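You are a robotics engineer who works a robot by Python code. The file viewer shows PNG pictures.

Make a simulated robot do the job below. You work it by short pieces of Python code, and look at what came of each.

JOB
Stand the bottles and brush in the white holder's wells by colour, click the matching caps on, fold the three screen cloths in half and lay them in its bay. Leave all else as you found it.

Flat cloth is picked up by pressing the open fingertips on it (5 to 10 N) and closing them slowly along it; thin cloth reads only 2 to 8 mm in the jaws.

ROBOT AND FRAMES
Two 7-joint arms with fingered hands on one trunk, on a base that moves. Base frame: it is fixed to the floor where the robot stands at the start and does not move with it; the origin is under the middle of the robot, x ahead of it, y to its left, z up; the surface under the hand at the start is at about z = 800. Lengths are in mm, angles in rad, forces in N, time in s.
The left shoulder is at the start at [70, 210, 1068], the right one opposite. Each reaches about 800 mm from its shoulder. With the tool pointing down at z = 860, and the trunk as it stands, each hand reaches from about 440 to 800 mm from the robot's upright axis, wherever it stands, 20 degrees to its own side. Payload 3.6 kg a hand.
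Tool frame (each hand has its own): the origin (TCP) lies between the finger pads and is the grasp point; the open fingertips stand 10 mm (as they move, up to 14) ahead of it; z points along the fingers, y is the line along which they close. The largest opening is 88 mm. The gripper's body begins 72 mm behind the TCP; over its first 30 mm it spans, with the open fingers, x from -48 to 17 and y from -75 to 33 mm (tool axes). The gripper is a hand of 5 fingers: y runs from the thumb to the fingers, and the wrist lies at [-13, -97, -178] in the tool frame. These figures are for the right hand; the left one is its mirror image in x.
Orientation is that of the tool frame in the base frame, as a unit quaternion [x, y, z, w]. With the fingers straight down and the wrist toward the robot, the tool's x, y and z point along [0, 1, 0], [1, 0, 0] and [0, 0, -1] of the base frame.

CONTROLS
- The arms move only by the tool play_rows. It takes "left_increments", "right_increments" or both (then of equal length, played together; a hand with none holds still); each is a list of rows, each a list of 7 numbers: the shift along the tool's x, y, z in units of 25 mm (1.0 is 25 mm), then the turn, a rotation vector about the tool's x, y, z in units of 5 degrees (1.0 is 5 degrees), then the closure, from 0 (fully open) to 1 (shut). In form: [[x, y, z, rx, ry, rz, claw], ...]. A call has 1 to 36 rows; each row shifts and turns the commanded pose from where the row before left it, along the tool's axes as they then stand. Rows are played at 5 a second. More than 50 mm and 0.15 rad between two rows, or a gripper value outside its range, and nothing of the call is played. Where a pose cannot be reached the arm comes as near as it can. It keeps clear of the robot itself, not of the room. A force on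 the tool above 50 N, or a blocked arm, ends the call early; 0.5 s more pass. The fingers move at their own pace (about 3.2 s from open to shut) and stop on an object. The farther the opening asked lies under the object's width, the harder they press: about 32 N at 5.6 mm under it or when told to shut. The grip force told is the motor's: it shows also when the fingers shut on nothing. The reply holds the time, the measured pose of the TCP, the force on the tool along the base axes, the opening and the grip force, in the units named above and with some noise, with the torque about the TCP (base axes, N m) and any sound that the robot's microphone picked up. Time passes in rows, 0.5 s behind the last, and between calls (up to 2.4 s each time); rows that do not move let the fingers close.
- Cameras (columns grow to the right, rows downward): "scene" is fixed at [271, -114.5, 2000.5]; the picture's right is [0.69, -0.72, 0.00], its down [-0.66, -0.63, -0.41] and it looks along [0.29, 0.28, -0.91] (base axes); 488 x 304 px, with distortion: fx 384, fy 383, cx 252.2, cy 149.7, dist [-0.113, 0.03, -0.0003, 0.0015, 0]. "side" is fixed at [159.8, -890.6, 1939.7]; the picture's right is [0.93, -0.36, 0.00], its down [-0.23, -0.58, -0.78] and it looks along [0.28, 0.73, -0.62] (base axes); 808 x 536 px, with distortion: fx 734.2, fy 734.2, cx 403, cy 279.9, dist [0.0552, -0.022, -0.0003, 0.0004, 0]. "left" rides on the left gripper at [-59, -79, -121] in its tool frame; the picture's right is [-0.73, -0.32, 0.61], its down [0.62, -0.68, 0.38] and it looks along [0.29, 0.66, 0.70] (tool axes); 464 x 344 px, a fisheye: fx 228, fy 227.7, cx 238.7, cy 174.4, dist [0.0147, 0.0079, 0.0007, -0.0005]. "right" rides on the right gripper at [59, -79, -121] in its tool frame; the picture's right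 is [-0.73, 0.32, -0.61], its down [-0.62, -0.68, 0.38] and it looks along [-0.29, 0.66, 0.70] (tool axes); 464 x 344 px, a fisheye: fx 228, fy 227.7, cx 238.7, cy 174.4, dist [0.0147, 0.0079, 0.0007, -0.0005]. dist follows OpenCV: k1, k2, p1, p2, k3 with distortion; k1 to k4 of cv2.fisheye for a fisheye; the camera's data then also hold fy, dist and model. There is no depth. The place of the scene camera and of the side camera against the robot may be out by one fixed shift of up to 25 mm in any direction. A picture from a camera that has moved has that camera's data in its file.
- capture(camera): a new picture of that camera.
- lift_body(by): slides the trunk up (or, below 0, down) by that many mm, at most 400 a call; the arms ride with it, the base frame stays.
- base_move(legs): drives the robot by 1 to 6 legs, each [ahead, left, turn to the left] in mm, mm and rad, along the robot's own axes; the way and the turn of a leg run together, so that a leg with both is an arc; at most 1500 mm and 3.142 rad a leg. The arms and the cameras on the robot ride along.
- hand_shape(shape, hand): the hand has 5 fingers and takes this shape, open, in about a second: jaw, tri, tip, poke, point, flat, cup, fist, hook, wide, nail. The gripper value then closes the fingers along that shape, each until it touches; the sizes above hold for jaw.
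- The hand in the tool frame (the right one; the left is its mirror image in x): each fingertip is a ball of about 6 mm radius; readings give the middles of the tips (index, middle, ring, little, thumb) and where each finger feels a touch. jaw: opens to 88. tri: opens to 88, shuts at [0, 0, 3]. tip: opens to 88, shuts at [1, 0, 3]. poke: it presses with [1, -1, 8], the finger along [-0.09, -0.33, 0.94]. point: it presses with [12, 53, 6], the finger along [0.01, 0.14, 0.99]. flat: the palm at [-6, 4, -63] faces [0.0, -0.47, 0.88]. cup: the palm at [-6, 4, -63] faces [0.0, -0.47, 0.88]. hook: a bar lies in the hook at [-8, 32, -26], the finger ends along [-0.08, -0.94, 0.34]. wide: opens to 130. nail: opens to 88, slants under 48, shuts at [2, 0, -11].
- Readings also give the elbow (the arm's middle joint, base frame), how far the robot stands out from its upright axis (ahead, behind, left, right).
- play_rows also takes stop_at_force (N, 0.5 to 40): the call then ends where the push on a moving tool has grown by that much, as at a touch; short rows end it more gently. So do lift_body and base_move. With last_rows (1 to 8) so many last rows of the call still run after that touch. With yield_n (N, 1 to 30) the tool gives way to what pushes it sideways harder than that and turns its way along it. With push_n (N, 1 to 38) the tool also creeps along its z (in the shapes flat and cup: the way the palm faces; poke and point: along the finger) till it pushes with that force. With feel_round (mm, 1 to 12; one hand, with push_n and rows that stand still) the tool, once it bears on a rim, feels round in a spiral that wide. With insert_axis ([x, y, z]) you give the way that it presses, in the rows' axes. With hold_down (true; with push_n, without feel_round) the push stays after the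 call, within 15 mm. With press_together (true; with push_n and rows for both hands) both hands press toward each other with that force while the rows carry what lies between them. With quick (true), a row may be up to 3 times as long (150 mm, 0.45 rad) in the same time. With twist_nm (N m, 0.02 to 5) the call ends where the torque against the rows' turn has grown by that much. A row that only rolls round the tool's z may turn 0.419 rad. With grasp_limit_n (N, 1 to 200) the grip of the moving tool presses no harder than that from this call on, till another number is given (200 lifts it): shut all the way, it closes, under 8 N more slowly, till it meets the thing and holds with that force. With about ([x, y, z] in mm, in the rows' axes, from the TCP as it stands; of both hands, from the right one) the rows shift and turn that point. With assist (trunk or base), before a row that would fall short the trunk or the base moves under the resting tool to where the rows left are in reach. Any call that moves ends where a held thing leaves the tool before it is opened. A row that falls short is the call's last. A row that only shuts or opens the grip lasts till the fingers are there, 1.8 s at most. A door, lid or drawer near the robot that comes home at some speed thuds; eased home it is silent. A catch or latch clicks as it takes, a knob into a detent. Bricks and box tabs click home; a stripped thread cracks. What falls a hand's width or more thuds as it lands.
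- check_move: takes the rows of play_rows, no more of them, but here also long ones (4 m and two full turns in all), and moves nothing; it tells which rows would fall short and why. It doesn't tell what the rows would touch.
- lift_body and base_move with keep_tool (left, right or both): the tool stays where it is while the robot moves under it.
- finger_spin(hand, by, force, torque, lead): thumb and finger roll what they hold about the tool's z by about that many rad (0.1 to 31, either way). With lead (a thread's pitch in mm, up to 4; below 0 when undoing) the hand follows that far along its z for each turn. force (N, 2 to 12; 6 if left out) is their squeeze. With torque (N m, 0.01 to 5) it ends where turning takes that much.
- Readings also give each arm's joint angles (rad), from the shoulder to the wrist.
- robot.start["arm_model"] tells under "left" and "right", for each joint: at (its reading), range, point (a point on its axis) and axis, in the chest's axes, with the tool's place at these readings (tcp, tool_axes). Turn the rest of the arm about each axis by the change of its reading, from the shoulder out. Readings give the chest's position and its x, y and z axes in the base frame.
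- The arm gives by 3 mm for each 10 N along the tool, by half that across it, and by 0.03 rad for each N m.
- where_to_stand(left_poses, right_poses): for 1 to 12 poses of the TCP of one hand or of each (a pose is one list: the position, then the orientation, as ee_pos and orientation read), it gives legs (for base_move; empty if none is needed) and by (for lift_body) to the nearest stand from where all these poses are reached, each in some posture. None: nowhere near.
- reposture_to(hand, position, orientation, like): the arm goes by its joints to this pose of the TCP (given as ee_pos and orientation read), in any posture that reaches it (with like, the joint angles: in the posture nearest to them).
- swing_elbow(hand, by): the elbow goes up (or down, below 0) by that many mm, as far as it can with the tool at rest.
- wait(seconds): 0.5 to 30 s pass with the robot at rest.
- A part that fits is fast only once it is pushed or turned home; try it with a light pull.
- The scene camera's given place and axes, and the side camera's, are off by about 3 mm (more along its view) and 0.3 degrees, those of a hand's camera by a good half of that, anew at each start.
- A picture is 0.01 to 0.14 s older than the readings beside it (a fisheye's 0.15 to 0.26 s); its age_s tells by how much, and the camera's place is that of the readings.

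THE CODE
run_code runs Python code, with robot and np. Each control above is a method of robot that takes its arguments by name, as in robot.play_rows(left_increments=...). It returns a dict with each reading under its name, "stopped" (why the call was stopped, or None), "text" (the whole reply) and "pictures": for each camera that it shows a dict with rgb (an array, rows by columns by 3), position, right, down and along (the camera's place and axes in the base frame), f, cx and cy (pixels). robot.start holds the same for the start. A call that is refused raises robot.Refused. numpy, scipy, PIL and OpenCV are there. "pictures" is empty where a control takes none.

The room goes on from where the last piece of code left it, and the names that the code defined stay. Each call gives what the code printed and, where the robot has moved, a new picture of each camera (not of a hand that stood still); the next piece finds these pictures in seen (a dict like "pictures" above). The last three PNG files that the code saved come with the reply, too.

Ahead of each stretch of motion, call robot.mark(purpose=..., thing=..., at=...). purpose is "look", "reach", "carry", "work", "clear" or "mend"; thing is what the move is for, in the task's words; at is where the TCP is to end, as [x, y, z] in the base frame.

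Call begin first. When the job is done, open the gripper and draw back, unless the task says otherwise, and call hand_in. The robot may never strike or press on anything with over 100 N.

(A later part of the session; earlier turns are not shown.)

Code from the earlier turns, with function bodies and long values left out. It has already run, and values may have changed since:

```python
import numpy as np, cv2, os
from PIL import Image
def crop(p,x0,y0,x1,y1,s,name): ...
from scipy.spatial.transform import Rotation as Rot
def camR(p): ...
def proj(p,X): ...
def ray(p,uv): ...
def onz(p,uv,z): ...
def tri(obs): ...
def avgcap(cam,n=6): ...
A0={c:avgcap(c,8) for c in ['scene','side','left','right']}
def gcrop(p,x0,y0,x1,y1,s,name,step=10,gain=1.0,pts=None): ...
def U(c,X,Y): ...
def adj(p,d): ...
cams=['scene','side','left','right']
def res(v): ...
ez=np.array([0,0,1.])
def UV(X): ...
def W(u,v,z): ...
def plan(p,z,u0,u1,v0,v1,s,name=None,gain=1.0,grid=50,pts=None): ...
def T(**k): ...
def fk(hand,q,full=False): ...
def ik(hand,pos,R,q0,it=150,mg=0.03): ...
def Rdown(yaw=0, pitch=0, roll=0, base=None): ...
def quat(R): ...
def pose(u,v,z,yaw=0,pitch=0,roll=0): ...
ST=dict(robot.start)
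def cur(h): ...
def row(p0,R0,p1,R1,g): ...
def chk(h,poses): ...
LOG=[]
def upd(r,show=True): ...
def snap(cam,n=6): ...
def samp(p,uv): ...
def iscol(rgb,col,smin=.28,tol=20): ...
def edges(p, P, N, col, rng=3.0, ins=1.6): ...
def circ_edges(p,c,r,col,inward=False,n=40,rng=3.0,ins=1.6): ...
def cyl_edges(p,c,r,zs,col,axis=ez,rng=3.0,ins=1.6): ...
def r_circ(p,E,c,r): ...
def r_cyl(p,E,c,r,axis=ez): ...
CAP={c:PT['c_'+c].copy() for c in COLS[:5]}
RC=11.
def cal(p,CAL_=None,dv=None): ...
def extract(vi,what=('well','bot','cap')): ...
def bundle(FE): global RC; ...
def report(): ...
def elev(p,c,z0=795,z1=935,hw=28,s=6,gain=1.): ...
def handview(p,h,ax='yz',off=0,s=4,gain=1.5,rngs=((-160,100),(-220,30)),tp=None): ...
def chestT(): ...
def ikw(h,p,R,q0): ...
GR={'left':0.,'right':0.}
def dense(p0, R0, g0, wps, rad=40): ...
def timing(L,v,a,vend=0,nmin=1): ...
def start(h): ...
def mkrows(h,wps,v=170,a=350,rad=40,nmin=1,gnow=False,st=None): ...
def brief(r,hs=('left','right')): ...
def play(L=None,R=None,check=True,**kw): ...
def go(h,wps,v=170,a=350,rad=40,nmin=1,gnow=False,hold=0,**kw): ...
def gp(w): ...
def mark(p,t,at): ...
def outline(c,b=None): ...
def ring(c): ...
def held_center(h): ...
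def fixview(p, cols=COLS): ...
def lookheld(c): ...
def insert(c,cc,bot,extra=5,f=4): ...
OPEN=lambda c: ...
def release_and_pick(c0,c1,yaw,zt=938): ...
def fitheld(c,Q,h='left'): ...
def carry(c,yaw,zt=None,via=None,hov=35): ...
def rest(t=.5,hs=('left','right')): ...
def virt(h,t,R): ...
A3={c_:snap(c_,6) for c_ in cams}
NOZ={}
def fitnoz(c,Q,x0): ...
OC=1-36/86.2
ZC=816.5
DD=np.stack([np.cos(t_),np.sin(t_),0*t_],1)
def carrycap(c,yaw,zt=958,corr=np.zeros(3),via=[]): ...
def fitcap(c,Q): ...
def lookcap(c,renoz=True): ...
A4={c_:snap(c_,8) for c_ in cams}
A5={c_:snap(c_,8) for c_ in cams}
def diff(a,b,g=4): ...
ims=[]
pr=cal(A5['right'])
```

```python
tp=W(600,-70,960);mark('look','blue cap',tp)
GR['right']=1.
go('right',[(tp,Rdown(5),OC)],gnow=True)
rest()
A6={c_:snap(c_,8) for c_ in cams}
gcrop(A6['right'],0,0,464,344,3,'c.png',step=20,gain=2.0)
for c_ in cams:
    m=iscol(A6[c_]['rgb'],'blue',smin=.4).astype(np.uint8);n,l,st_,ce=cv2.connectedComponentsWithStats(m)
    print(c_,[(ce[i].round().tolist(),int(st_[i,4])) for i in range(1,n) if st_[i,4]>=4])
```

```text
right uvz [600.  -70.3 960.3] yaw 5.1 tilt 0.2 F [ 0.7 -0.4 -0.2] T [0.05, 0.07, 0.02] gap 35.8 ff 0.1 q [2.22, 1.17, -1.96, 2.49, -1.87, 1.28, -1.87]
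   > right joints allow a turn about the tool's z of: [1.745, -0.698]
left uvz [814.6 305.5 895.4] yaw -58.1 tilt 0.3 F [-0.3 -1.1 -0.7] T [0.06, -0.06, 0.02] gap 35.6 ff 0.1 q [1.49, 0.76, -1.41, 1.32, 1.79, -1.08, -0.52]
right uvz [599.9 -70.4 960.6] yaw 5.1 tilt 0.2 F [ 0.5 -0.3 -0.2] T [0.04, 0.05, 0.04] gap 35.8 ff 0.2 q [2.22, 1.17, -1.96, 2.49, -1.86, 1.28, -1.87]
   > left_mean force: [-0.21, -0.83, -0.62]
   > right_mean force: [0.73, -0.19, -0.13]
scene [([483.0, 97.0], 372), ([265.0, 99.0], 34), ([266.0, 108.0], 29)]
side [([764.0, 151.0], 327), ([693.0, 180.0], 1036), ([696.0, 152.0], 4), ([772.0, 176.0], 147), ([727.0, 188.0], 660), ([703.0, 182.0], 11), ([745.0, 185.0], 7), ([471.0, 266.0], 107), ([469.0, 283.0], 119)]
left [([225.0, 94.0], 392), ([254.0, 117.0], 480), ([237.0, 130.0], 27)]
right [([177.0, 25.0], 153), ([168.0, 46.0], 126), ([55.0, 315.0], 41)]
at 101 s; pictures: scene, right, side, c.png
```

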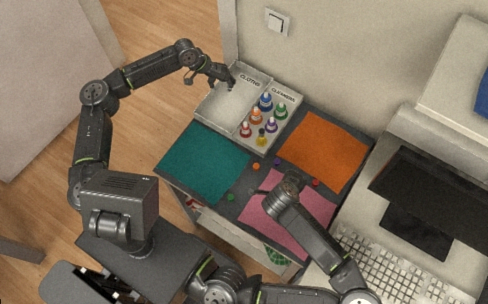

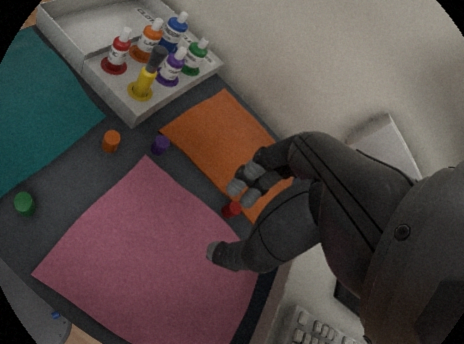

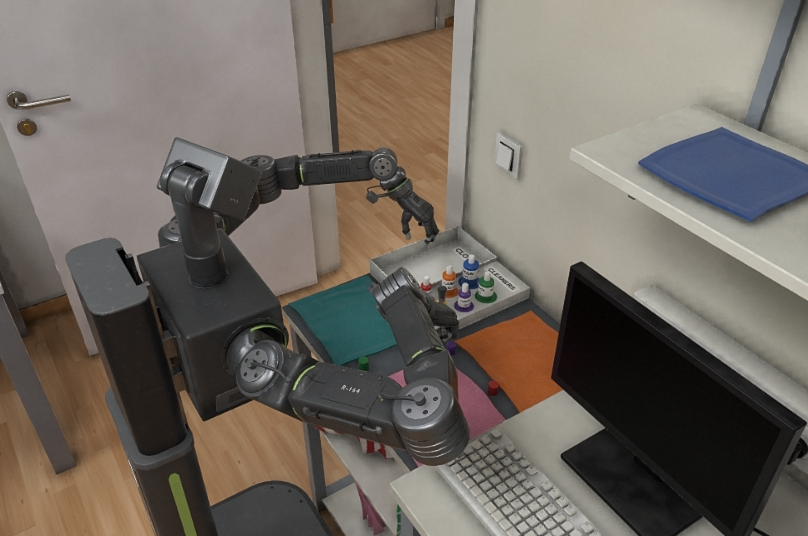

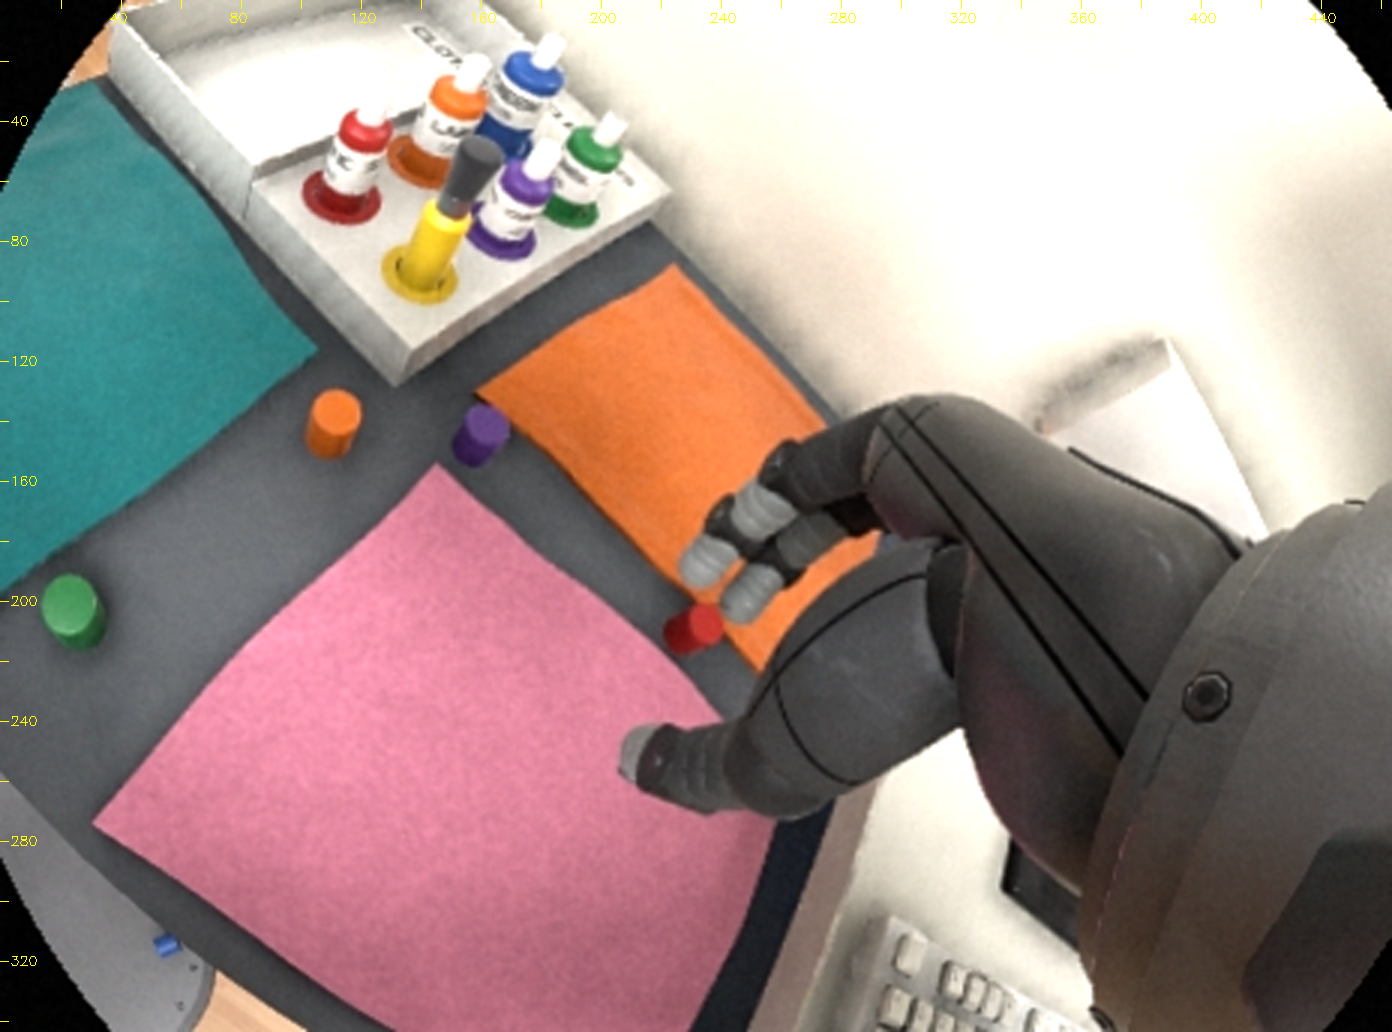

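```python
gcrop(A6['right'],15,275,105,344,14,'a.png',gain=2.2)
gcrop(A6['side'],190,460,350,536,8,'b.png',gain=2.2)
gcrop(A0['scene'],150,270,230,304,14,'c.png',gain=1.8)
```

```text
at 101 s; pictures: a.png, b.png, c.png
```

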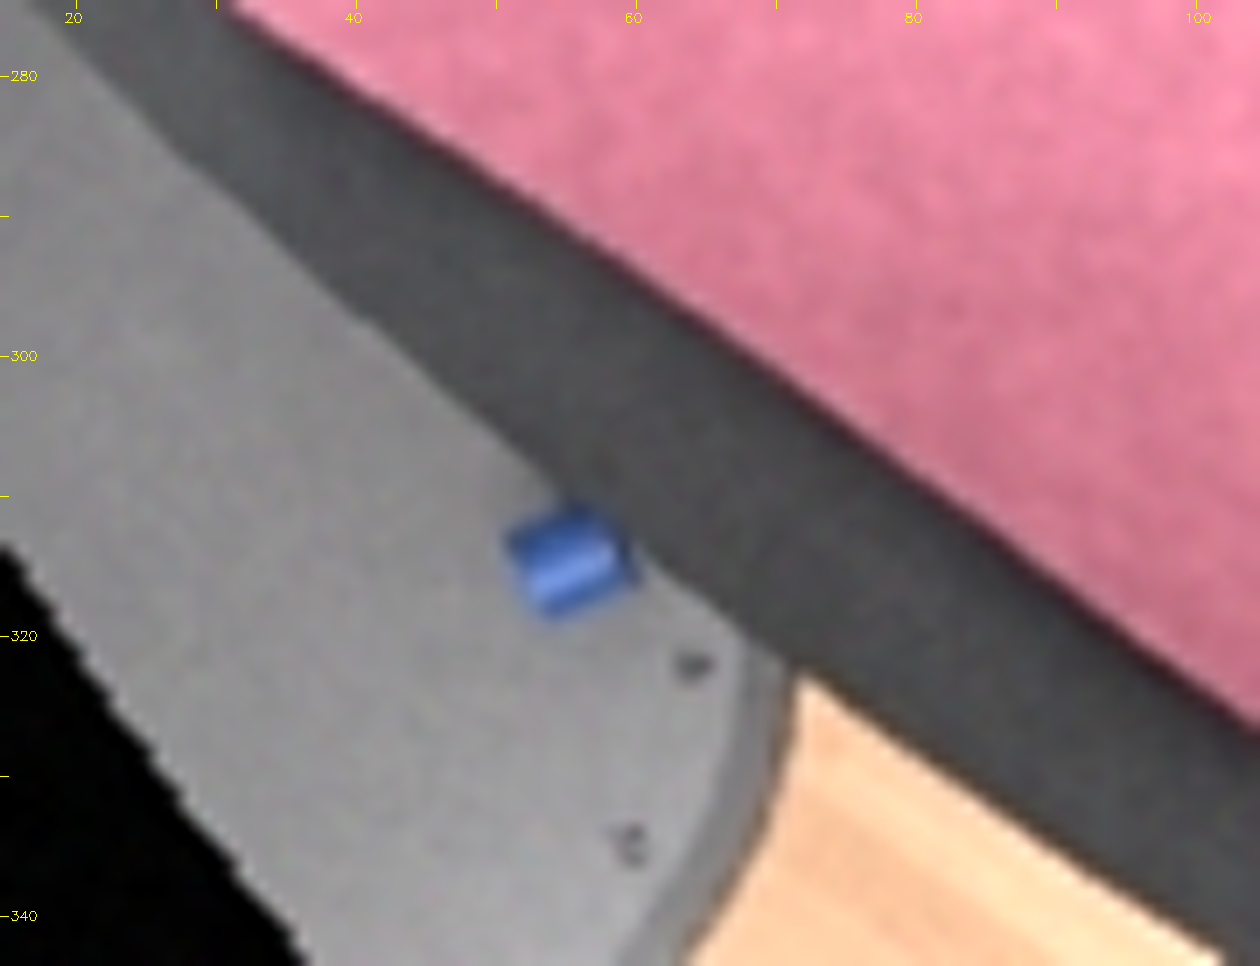

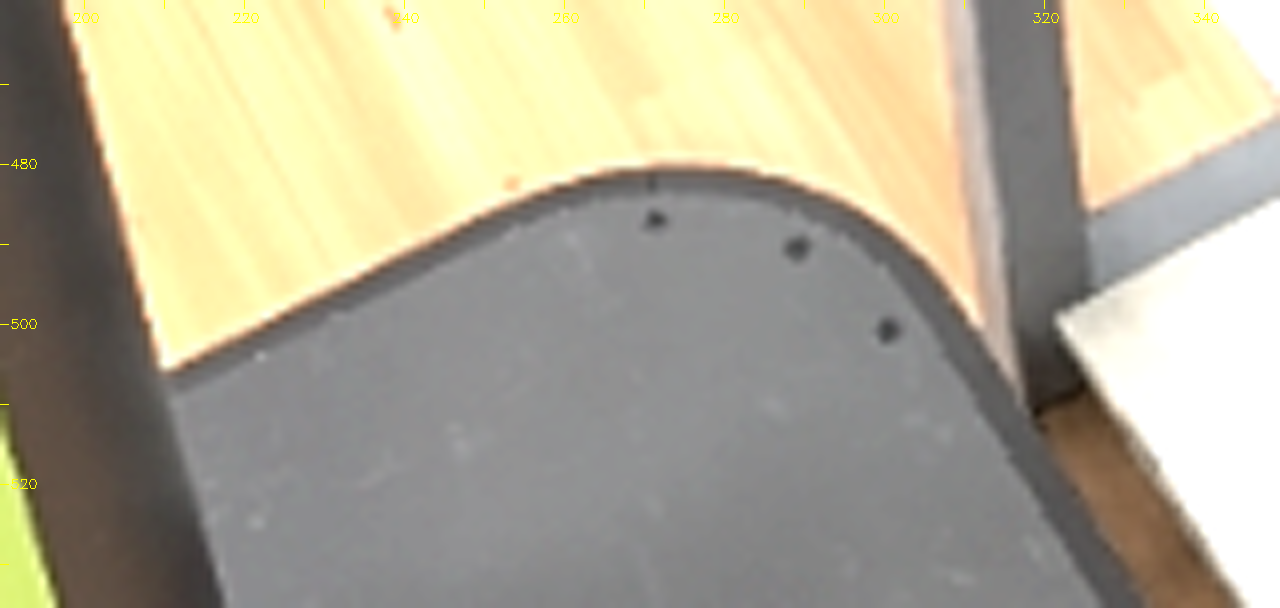

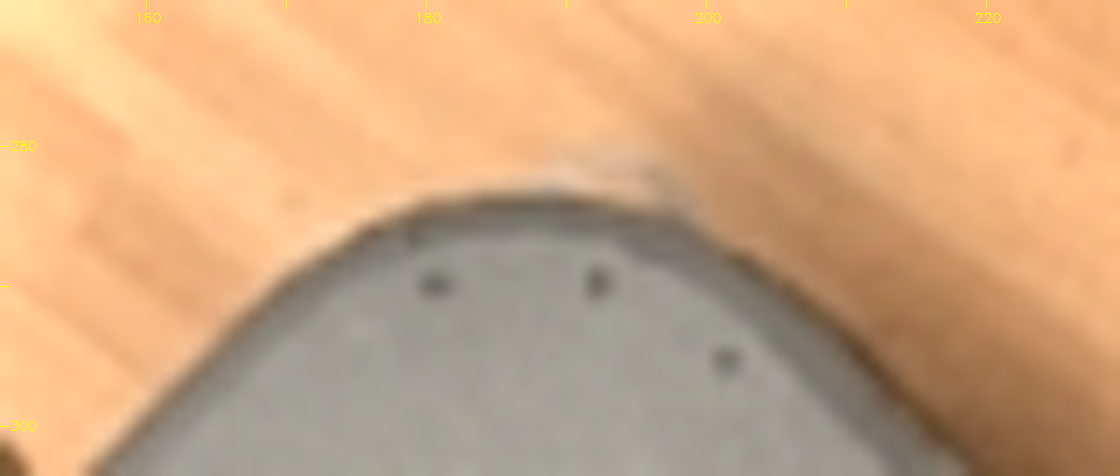

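```python
def torobot(p,xyh):
    R=Rot.from_euler('z',-xyh[2]).as_matrix();q=dict(p);q['position']=R@(p['position']-[xyh[0],xyh[1],0])
    for k in['right','down','along']:q[k]=R@p[k]
    return q
b0=robot.start['robot x, y, heading'];b1=ST['robot x, y, heading']
qs=torobot(cal(A0['scene']),b0);qd=torobot(cal(A6['side']),b1);qr=torobot(cal(A6['right']),b1)
H=[]
for a,b in[((434,285),(655,220)),((598,284),(796,248)),((727,360),(888,330))]:
    X,r_=tri([(qs,U((150,270,14),*a)),(qd,U((190,460,8),*b))]);print(X,r_);H.append(X)
zb=np.mean([h[2] for h in H]);ca=(15,275,14)
print('holes right',onz(qr,[U(ca,693,665),U(ca,630,845)],zb))
print('cap corners',onz(qr,[U(ca,505,543),U(ca,592,502),U(ca,640,583),U(ca,548,622)],zb+10))
print('cap',onz(qr,[U(ca,571,562)],zb+10))
print('rim',onz(qd,[U((190,460,8),*a) for a in[(160,372),(450,225),(680,165),(900,220),(1020,410),(1140,605)]],zb))
print('rim r',onz(qr,[U(ca,795,680),U(ca,770,820),U(ca,690,960)],zb))
```

```text
[150.2 188.2 245.1] [-0.5  0.1  0.3  0. ]
[185.8 151.8 244.8] [-0.7  0.2  0.5  0. ]
[197.9 106.5 243.8] [-0.8  0.2  0.5  0. ]
holes right [[ 147.3 -185.5  244.5]
 [ 101.  -196.9  244.5]]
cap corners [[ 144.3 -135.5  254.5]
 [ 165.8 -145.8  254.5]
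 [ 157.5 -164.9  254.5]
 [ 135.7 -153.3  254.5]]
cap [[ 151.  -149.7  254.5]]
rim [[-12.6 224.5 244.5]
 [ 90.5 225.4 244.5]
 [166.1 204.9 244.5]
 [219.4 143.5 244.5]
 [219.5  55.3 244.5]
 [218.9 -29.3 244.5]]
rim r [[ 159.8 -206.3  244.5]
 [ 127.3 -219.6  244.5]
 [  86.  -222.4  244.5]]
at 101 s; pictures: none, as the robot has not moved
```

```python
def pickcap(c,yaw,wp=[],f=8,zc=None):
    pg=CAP[c]*[1,1,0]+[0,0,ZC if zc is None else zc]+Rdown(yaw)@[0,.8,0]
    mark('reach',c+' cap',pg)
    rows=mkrows('right',wp+[(pg+[0,0,50],Rdown(yaw),OC,30),(pg,Rdown(yaw),OC)],v=150)
    r=play(R=rows+[[0]*6+[OC],[0]*6+[1.]],grasp_limit_n=f);print(ST['right_fingertips'])
    return r
pickcap('red',20)
rest(.6,hs=('right',));print(ST['right_fingertips'])
q=snap('right',4)
gcrop(q,160,150,280,270,8,'a.png',gain=2,pts=proj(cal(q),np.vstack([CAP['red']+RC*DD,CAP['red']+RC*DD-[0,0,23.5]])))
```

```text
right uvz [ 714.4 -127.5  816.9] yaw 20.0 tilt 0.4 F [ 1.1 -1.2  0.6] T [0.15, 0.1, 0.1] gap 14.8 ff 7.9 q [1.83, 1.12, -2.12, 1.98, -2.05, 0.7, -2.39]
   > left_mean force: [-0.46, -0.9, -1.01]
   > right_mean force: [1.32, -0.8, 0.69]
   > right_touch: [[5.9, 10.9, 3.2], [-4.7, 8.1, 3.2], -, -, [1.4, -8.6, 1.7]]
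   > right joints allow a turn about the tool's z of: [2.094, -0.175]
[[7.0, 14.7, 2.7], [-7.2, 12.5, 3.4], [-21.2, -6.3, -49.9], [-29.6, -6.0, -56.1], [-0.1, -12.4, 2.3]]
right uvz [ 714.4 -127.5  816.9] yaw 20.0 tilt 0.4 F [ 1.  -1.1  0.8] T [0.12, 0.11, 0.09] gap 14.7 ff 8.1 q [1.83, 1.12, -2.12, 1.98, -2.05, 0.7, -2.39]
   > left_mean force: [-0.38, -0.83, -1.07]
   > right_mean force: [1.23, -0.85, 0.65]
   > right_touch: [[5.5, 10.8, 3.5], [-4.8, 9.4, 2.7], -, -, [1.4, -8.2, 2.3]]
[[7.0, 14.7, 2.7], [-7.2, 12.5, 3.4], [-20.6, -6.3, -53.1], [-31.5, -5.6, -57.4], [0.3, -12.6, 2.9]]
at 106 s; pictures: scene, right, side, a.png
```

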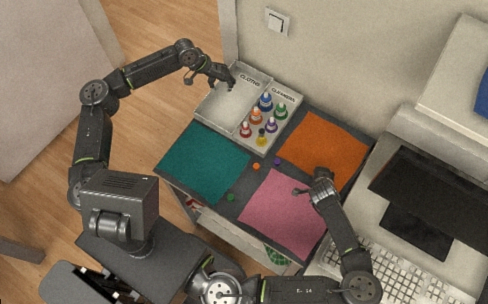

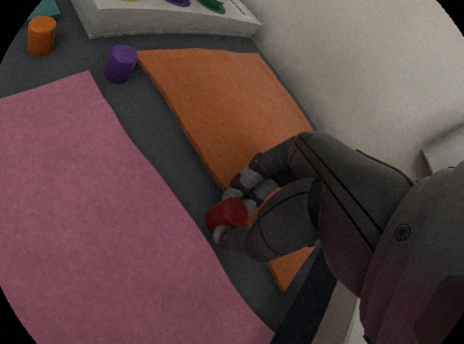

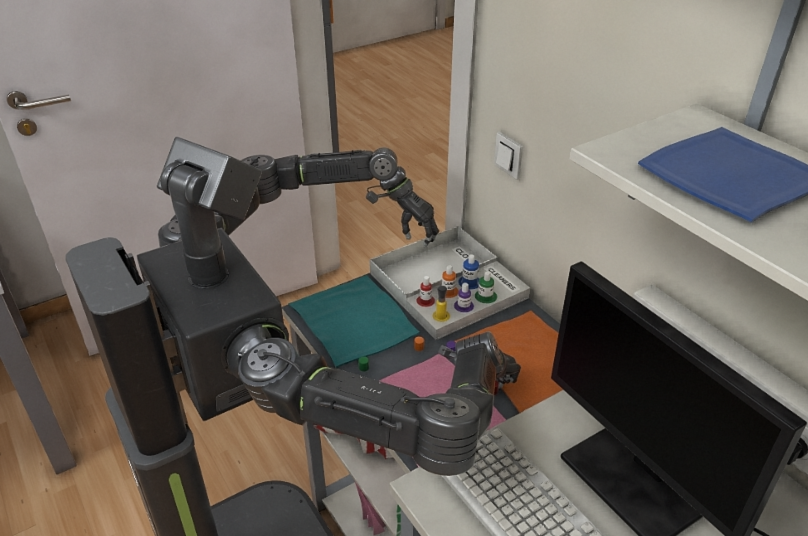

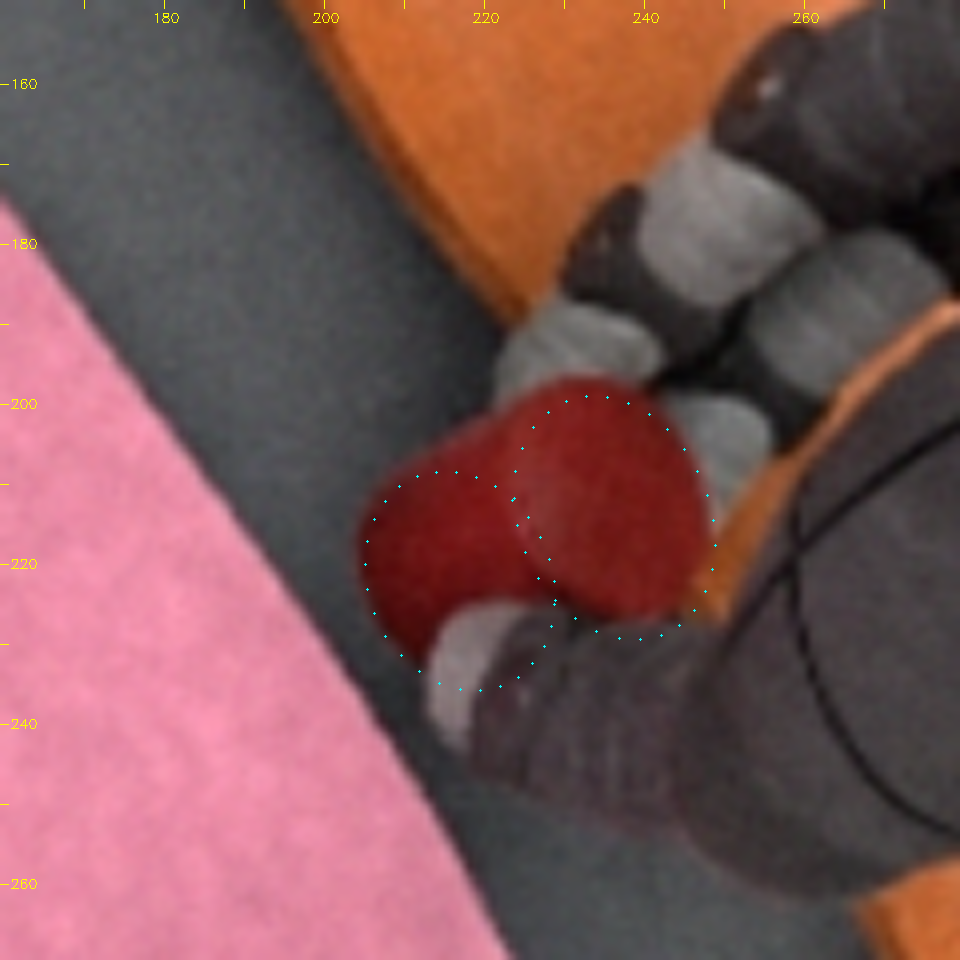

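```python
p,R=cur('right');mark('carry','red cap',NOZ['red']+[0,0,-3])
g0=ST['right_finger_gap']
r=go('right',[(p+[0,0,30],R,1.)],v=80);print(ST['right_fingertips'])
assert not r['stopped'] and abs(ST['right_finger_gap']-g0)<1.0
def carrycap(c,yaw,zt=955,off=(0,0),low=True):
    p,R=cur('right');R1=Rdown(yaw);tp=NOZ[c]+[0,0,14+7]-R1@[off[0],off[1],0]
    mark('carry',c+' cap',NOZ[c]+[0,0,-3])
    d=tp-p;d[2]=0;L=np.linalg.norm(d);d/=L
    wp=([(p+[0,0,35],R,1.,20)] if low else [])+[(np.r_[(p+d*max(0,L-150))[:2],zt],R1,1.,60),(np.r_[tp[:2],zt],R1,1.,16),(tp,R1,1.)]
    r=go('right',wp,v=150,a=280);rest(hs=('right',));print(ST['right_fingertips']);return r
r=carrycap('red',20,off=(1.5,1.2),low=False)
if not r['stopped']: cc,ax,bot,Q=lookcap('red')
```

```text
right uvz [ 715.  -127.2  846.9] yaw 20.0 tilt 0.4 F [ 0.5 -1.  -0.7] T [0.16, 0.01, 0.06] gap 14.7 ff 8.5 q [1.89, 1.14, -2.09, 2.0, -1.96, 0.76, -2.45]
   > right_touch: [[5.9, 11.1, 3.2], [-5.0, 9.3, 2.5], -, -, [1.1, -7.9, 1.7]]
   > right joints allow a turn about the tool's z of: [1.92, -0.175]
[[7.0, 14.7, 2.7], [-7.2, 12.5, 3.4], [-20.3, -5.7, -53.7], [-31.5, -5.6, -57.4], [0.3, -12.6, 2.9]]
right uvz [740.9 159.9 924.5] yaw 19.9 tilt 0.3 F [ 1.  -1.1 -0.1] T [0.14, 0.08, 0.12] gap 14.7 ff 7.7 q [1.94, 0.3, -1.9, 1.71, -1.86, 1.01, -1.93]
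   > right_touch: [[6.7, 10.7, 2.9], [-5.0, 9.1, 3.1], -, -, [1.3, -8.7, 1.5]]
   > right joints allow a turn about the tool's z of: [1.396, -0.524]
right uvz [740.9 159.8 924.5] yaw 19.9 tilt 0.3 F [ 0.9 -0.8 -0.3] T [0.1, 0.06, 0.08] gap 14.7 ff 7.6 q [1.94, 0.3, -1.9, 1.71, -1.86, 1.01, -1.93]
   > left_mean force: [-0.39, -0.74, -0.91]
   > right_mean force: [1.1, -0.67, -0.13]
   > right_touch: [[7.4, 11.5, 2.9], [-4.7, 9.2, 2.6], -, -, [1.3, -9.6, 2.0]]
[[7.6, 15.1, 2.9], [-7.2, 12.5, 3.4], [-20.5, -4.9, -55.2], [-30.8, -4.1, -59.1], [0.3, -12.6, 2.9]]
dv [array([ 0. , -0.1,  0.8, -1. ,  0.4,  1.3]), array([ 0.2, -0.1, -0.7, -0.5,  0.3, -0.4])]
cap off [ 1.2  2.  -1.3] tilt [1.9 0.5] n [53, 57] bottom-nozzle [-0.8  0.6  6.5]
at 112 s; pictures: scene, right, side, c.png
```

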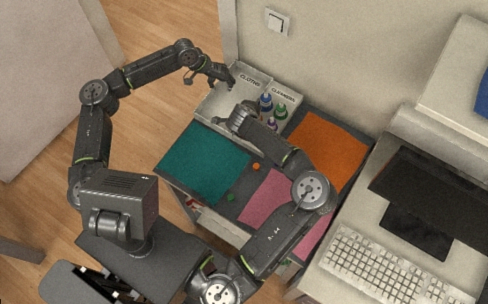

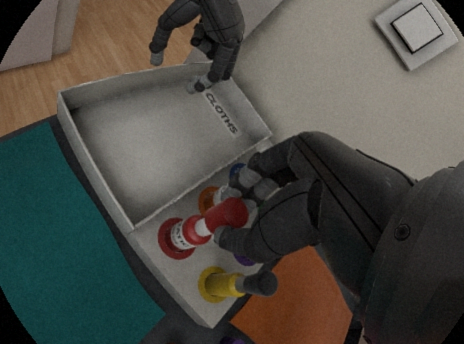

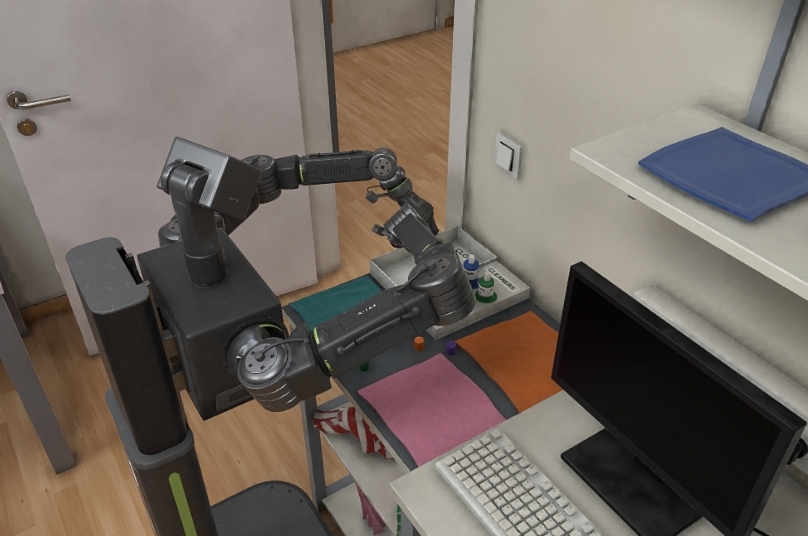

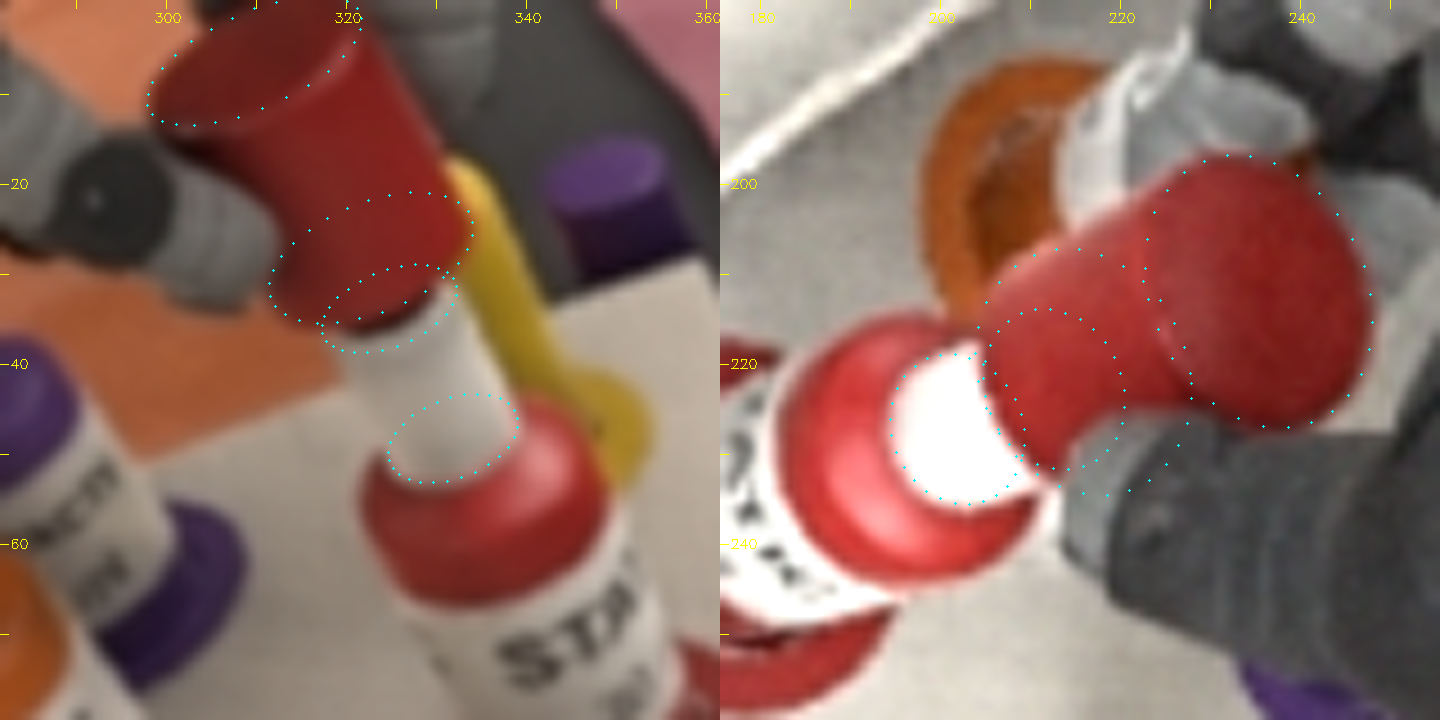

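```python
def setcap(c,ax,bot,f=4,depth=21):
    p,R=cur('right');v=np.cross(ax,ez);M=Rot.from_rotvec(v*.8).as_matrix();R1=M@R
    b1=NOZ[c]+[0,0,3.];p1=b1+M@(p-bot)
    mark('carry',c+' cap',p1-[0,0,20])
    r=go('right',[(p1,R1,1.,1.5),(p1-[0,0,3+depth],R1,1.)],v=14,a=100,stop_at_force=f)
    z=cur('right')[0][2]-(p1[2]-3);print('cap bottom vs nozzle top',round(z,1),ST['right_fingertips']);ZREF[c]=p1[2]-3
    return r
ZREF={}
r=setcap('red',ax,bot)
def viewcap(c,name='c.png'):
    Q=[fixview(snap(k,4)) for k in('left','right')];ims=[]
    for q,g in zip(Q,(1.3,2.0)):
        u,v=proj(q,NOZ[c]-[0,0,10])[0].astype(int);x0=max(0,u-40);y0=max(0,v-40)
        gcrop(q,x0,y0,x0+80,y0+80,9,'t.png',gain=g,pts=np.vstack([proj(q,NOZ[c]+RC*DD-[0,0,17.5]),proj(q,NOZ[c]+RC*DD+[0,0,6])]));ims.append(np.array(Image.open('t.png')));os.remove('t.png')
    Image.fromarray(np.hstack(ims)).save(name);return Q
Q=viewcap('red')
```

```text
STOPPED: stopped in row 12 (right hand): the force on the tool changed by as much as was asked; the commanded pose now lies on the row's line, as far along as the tool got
right uvz [741.3 158.6 901.2] yaw 19.9 tilt 1.4 F [-0.7  0.1  1.6] T [-0.01, -0.05, -0.03] gap 14.0 ff 8.4 q [1.91, 0.3, -1.94, 1.74, -1.96, 0.97, -1.85]
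   > right_touch: [[4.9, 11.2, 3.5], [-5.3, 7.5, 2.6], -, -, [1.5, -9.3, 3.6]]
   > right joints allow a turn about the tool's z of: [1.396, -0.698]
   > stopped in row 12 (right hand): the force on the tool changed by as much as was asked; the commanded pose now lies on the row's line, as far along as the tool got
cap bottom vs nozzle top -16.7 [[7.1, 14.2, 2.5], [-7.2, 12.5, 3.4], [-22.0, -4.6, -55.4], [-30.8, -4.1, -59.1], [1.2, -13.2, 3.3]]
at 115 s; pictures: scene, right, side, c.png
```

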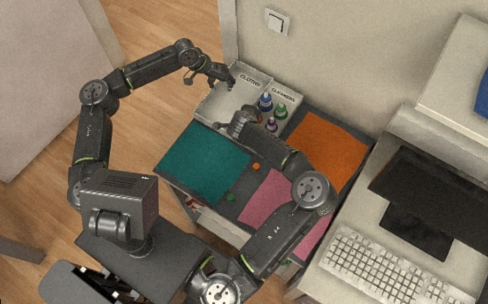

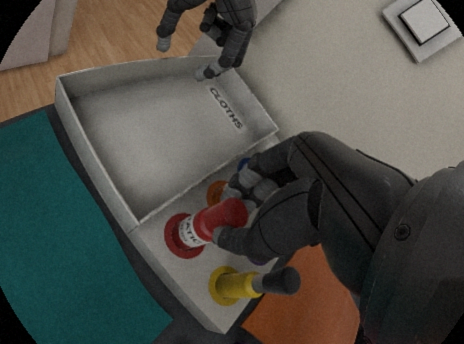

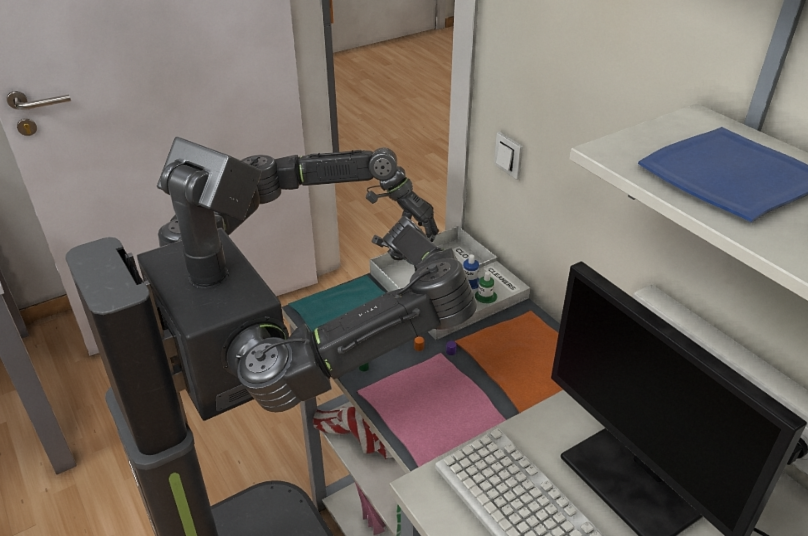

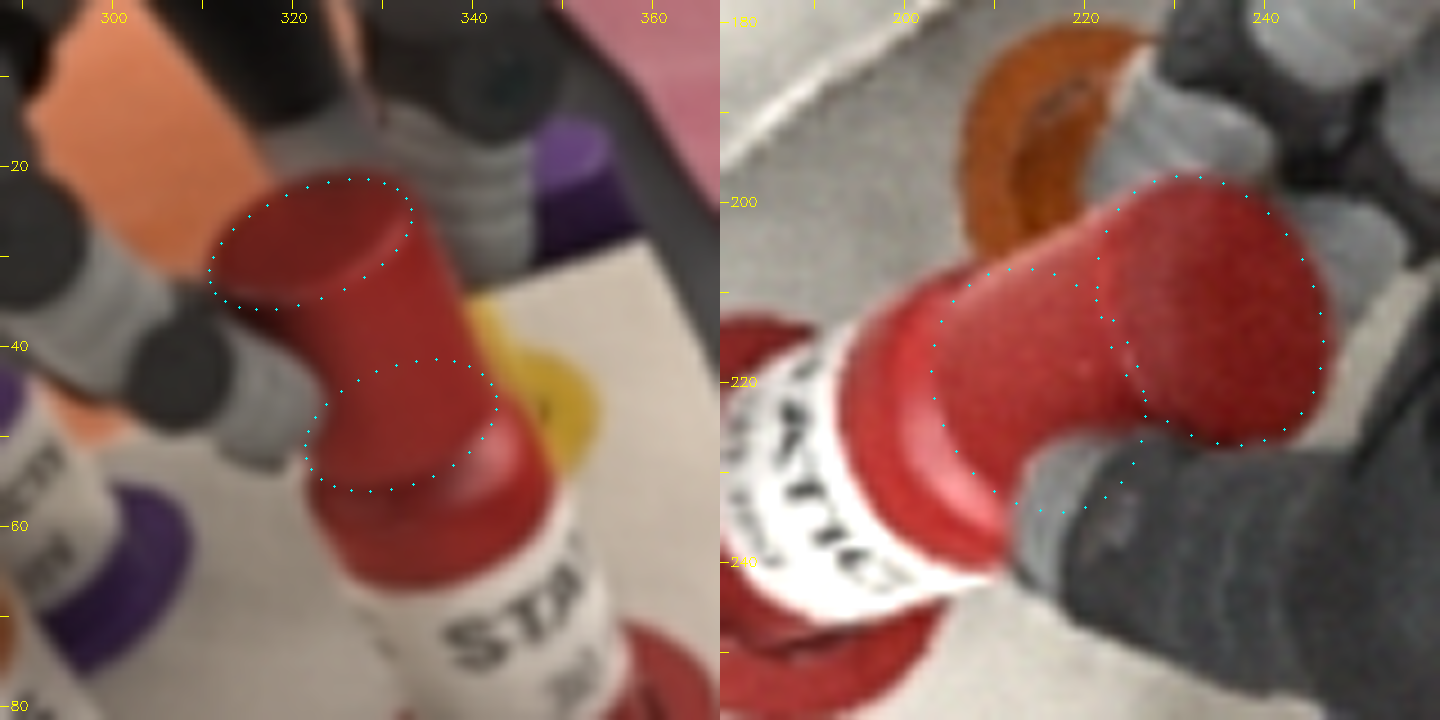

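```python
def press(c,f=12,g=16,n=6):
    p,R=cur('right');mark('work',c+' cap',p-[0,0,2])
    r=play(R=[[0]*6+[1.]]*n,push_n=f,grasp_limit_n=g)
    print('depth',round(cur('right')[0][2]-ZREF[c],1),ST['right_fingertips']);return r
r=press('red')
Q=viewcap('red')
```

```text
right uvz [740.9 158.9 898.3] yaw 19.9 tilt 1.7 F [-0.1 -0.8 11.4] T [0.02, -0.0, -0.02] gap 13.4 ff 16.0 q [1.9, 0.3, -1.95, 1.74, -1.98, 0.96, -1.84]
   > left_mean force: [-0.59, -0.87, -0.86]
   > right_mean force: [0.34, -0.56, 7.84]
   > right_touch: [[7.1, 10.8, 2.7], [-5.9, 7.8, 3.7], -, -, [0.4, -8.1, 2.1]]
   > right joints allow a turn about the tool's z of: [1.396, -0.698]
   > heard: snap
depth -19.6 [[7.4, 13.4, 3.2], [-8.4, 11.0, 3.2], [-22.0, -4.6, -55.4], [-30.8, -4.1, -59.1], [-0.2, -11.8, 1.9]]
at 116 s; pictures: scene, right, side, c.png
```

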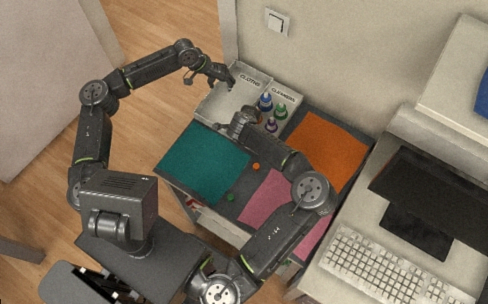

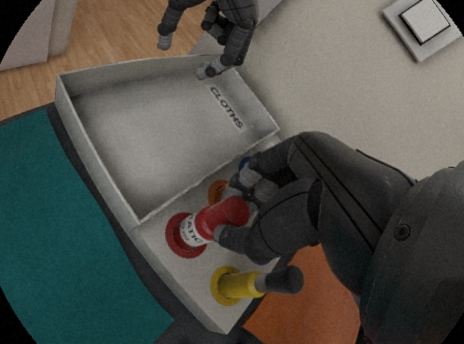

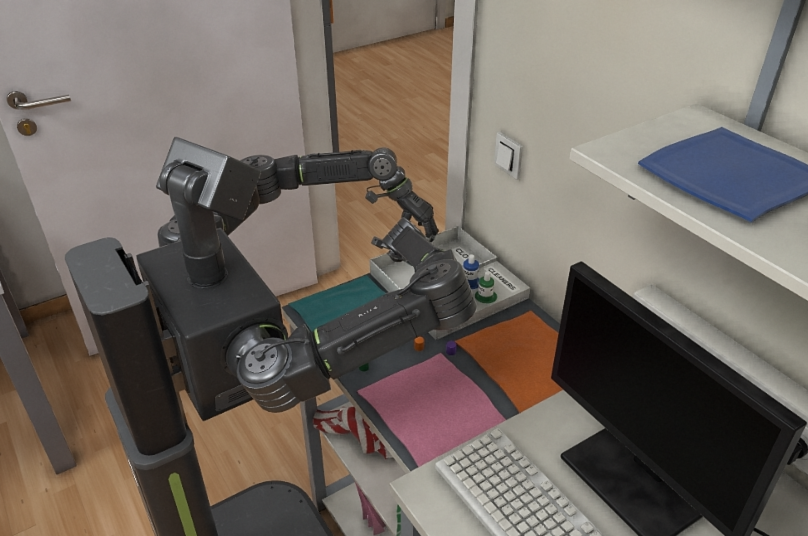

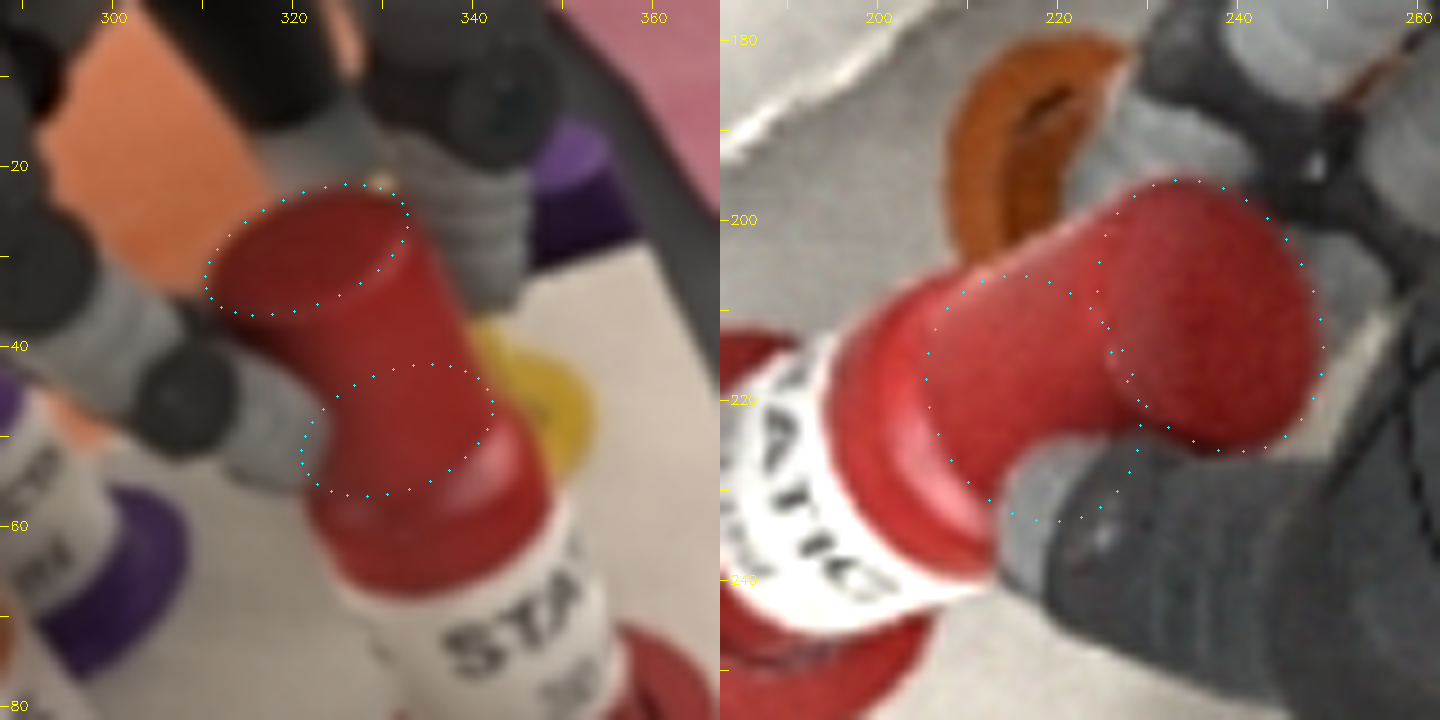

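```python
def pull(c):
    p,R=cur('right');mark('work',c+' cap',p+[0,0,9])
    r=go('right',[(p+[0,0,9],R,1.)],v=25,a=100,grasp_limit_n=10);rest(hs=('right',));print(ST['right_fingertips'])
    return viewcap(c)
Q=pull('red')
```

```text
right uvz [741.2 158.7 902.1] yaw 19.9 tilt 1.4 F [ 0.   0.1 -0.4] T [-0.01, 0.01, -0.03] gap 14.1 ff 10.2 q [1.91, 0.3, -1.94, 1.74, -1.96, 0.97, -1.85]
   > right_touch: [[6.0, 10.6, 3.2], [-5.5, 7.9, 3.1], -, -, [0.9, -8.4, 2.1]]
   > right joints allow a turn about the tool's z of: [1.396, -0.698]
right uvz [741.3 158.9 902.4] yaw 19.9 tilt 1.4 F [-0.1 -0.3 -0.7] T [0.03, 0.0, 0.01] gap 13.4 ff 9.9 q [1.91, 0.3, -1.94, 1.74, -1.96, 0.97, -1.85]
   > left_mean force: [-0.65, -0.81, -0.91]
   > right_mean force: [-0.16, -0.14, -0.52]
   > right_touch: [[5.8, 11.3, 2.7], [-5.7, 8.0, 2.6], -, -, [0.8, -8.8, 1.7]]
[[7.1, 14.0, 2.4], [-8.4, 11.0, 3.2], [-22.0, -4.6, -55.4], [-30.8, -4.1, -59.1], [0.3, -13.3, 2.8]]
at 118 s; pictures: scene, right, side, c.png
```

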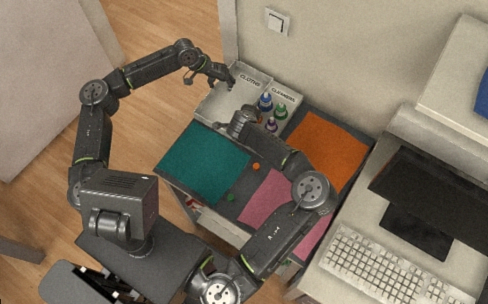

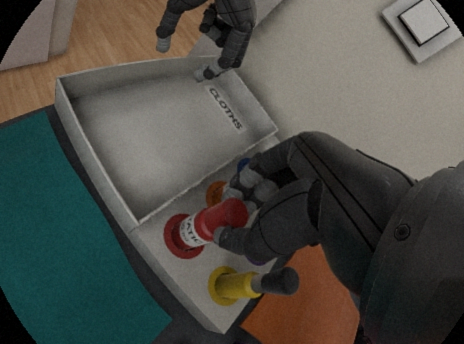

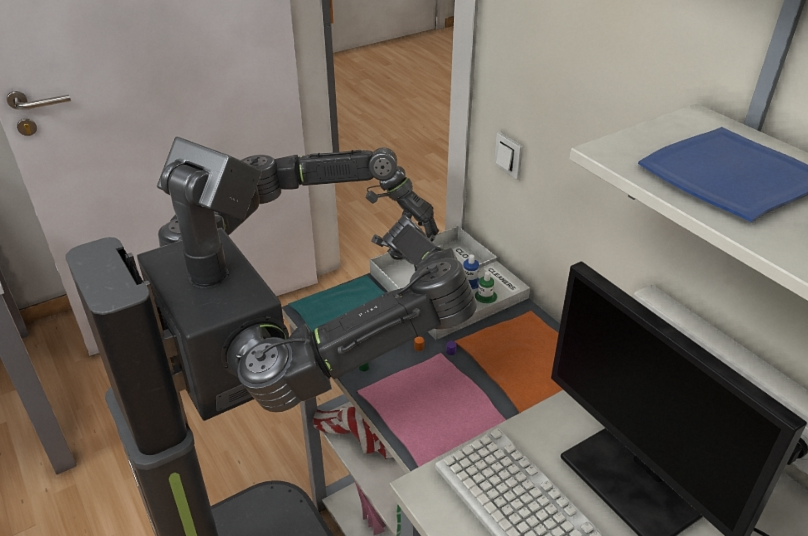

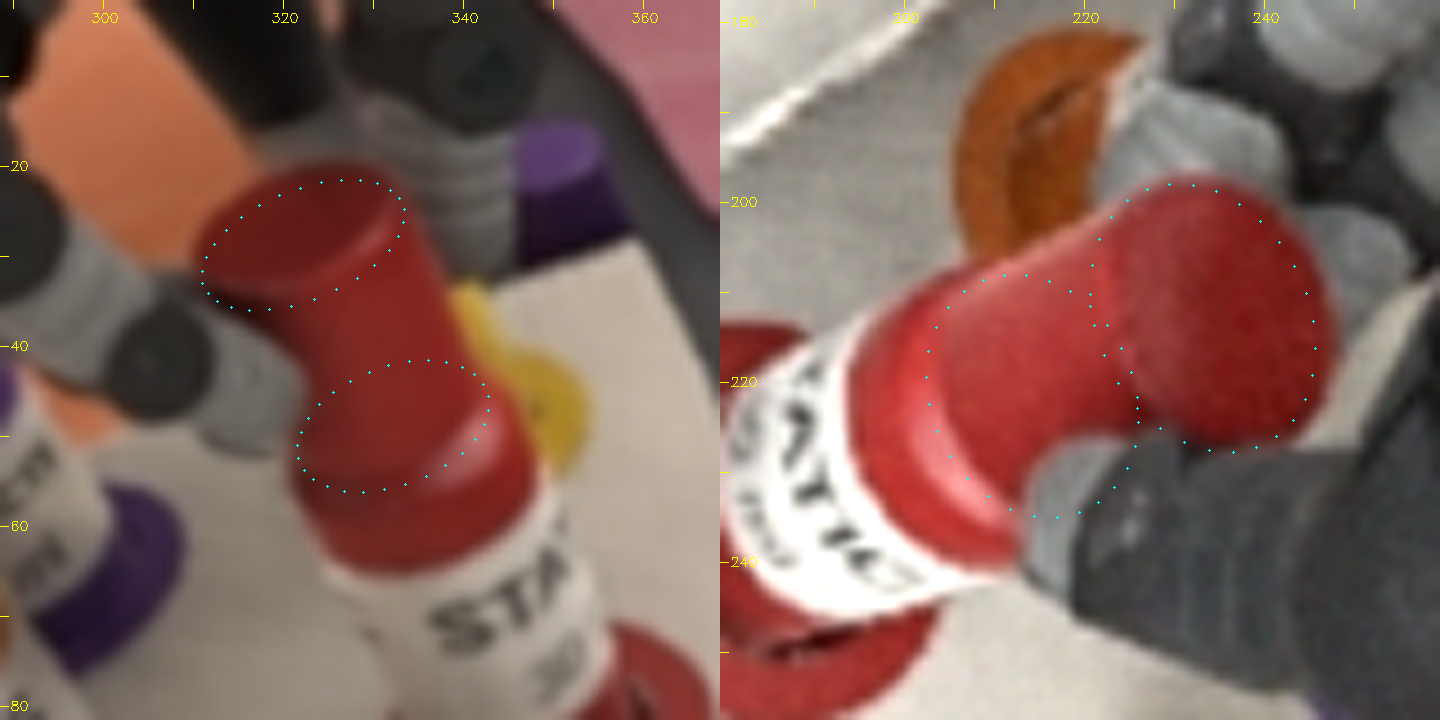

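```python
def setdown_release(c,dz):
    p,R=cur('right');mark('clear',c+' cap',p-[0,0,dz])
    rows=mkrows('right',[(p-[0,0,dz],R,1.)],v=20,a=100)
    play(R=rows+[[0]*6+[OC]])
def pickcap(c,yaw,wp=[],f=8,zc=None):
    pg=CAP[c]*[1,1,0]+[0,0,ZC if zc is None else zc]+Rdown(yaw)@[1.3,.6,0]
    mark('reach',c+' cap',pg)
    rows=mkrows('right',wp+[(pg+[0,0,60],Rdown(yaw),OC,30),(pg,Rdown(yaw),OC)],v=150)
    r=play(R=rows+[[0]*6+[OC],[0]*6+[1.]],grasp_limit_n=f);print(ST['right_fingertips'])
    return r
setdown_release('red',2.6)
p,R=cur('right')
r=pickcap('purple',20,wp=[(np.r_[p[:2],948],R,OC,16),(CAP['purple']*[1,1,0]+[0,0,948],Rdown(20),OC,30)])
print(ST['right_touch'])
```

```text
right uvz [741.5 158.4 899.4] yaw 19.9 tilt 1.4 F [ 0.2 -0.1  0.2] T [0.01, 0.02, 0.0] gap 36.8 ff 0.1 q [1.91, 0.3, -1.94, 1.74, -1.97, 0.97, -1.85]
   > right joints allow a turn about the tool's z of: [1.396, -0.698]
right uvz [711.6  18.8 816.6] yaw 19.9 tilt 0.4 F [-0.3  0.1  0.6] T [-0.02, -0.01, -0.02] gap 14.4 ff 5.3 q [1.78, 0.72, -2.07, 2.02, -2.26, 0.87, -1.87]
   > left_mean force: [-0.51, -0.87, -0.72]
   > right_mean force: [-0.26, -0.08, 0.57]
   > right_touch: [[4.1, 9.9, 3.3], [-4.9, 9.8, 3.4], -, -, [0.9, -10.1, 4.0]]
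   > right joints allow a turn about the tool's z of: [2.094, -0.524]
[[7.6, 14.3, 3.0], [-8.3, 13.4, 4.0], [-21.1, -5.7, -50.7], [-30.0, -6.3, -55.9], [-0.1, -13.7, 2.9]]
[[4.1, 9.9, 3.3], [-4.9, 9.8, 3.4], None, None, [0.9, -10.1, 4.0]]
at 125 s; pictures: scene, right, side
```

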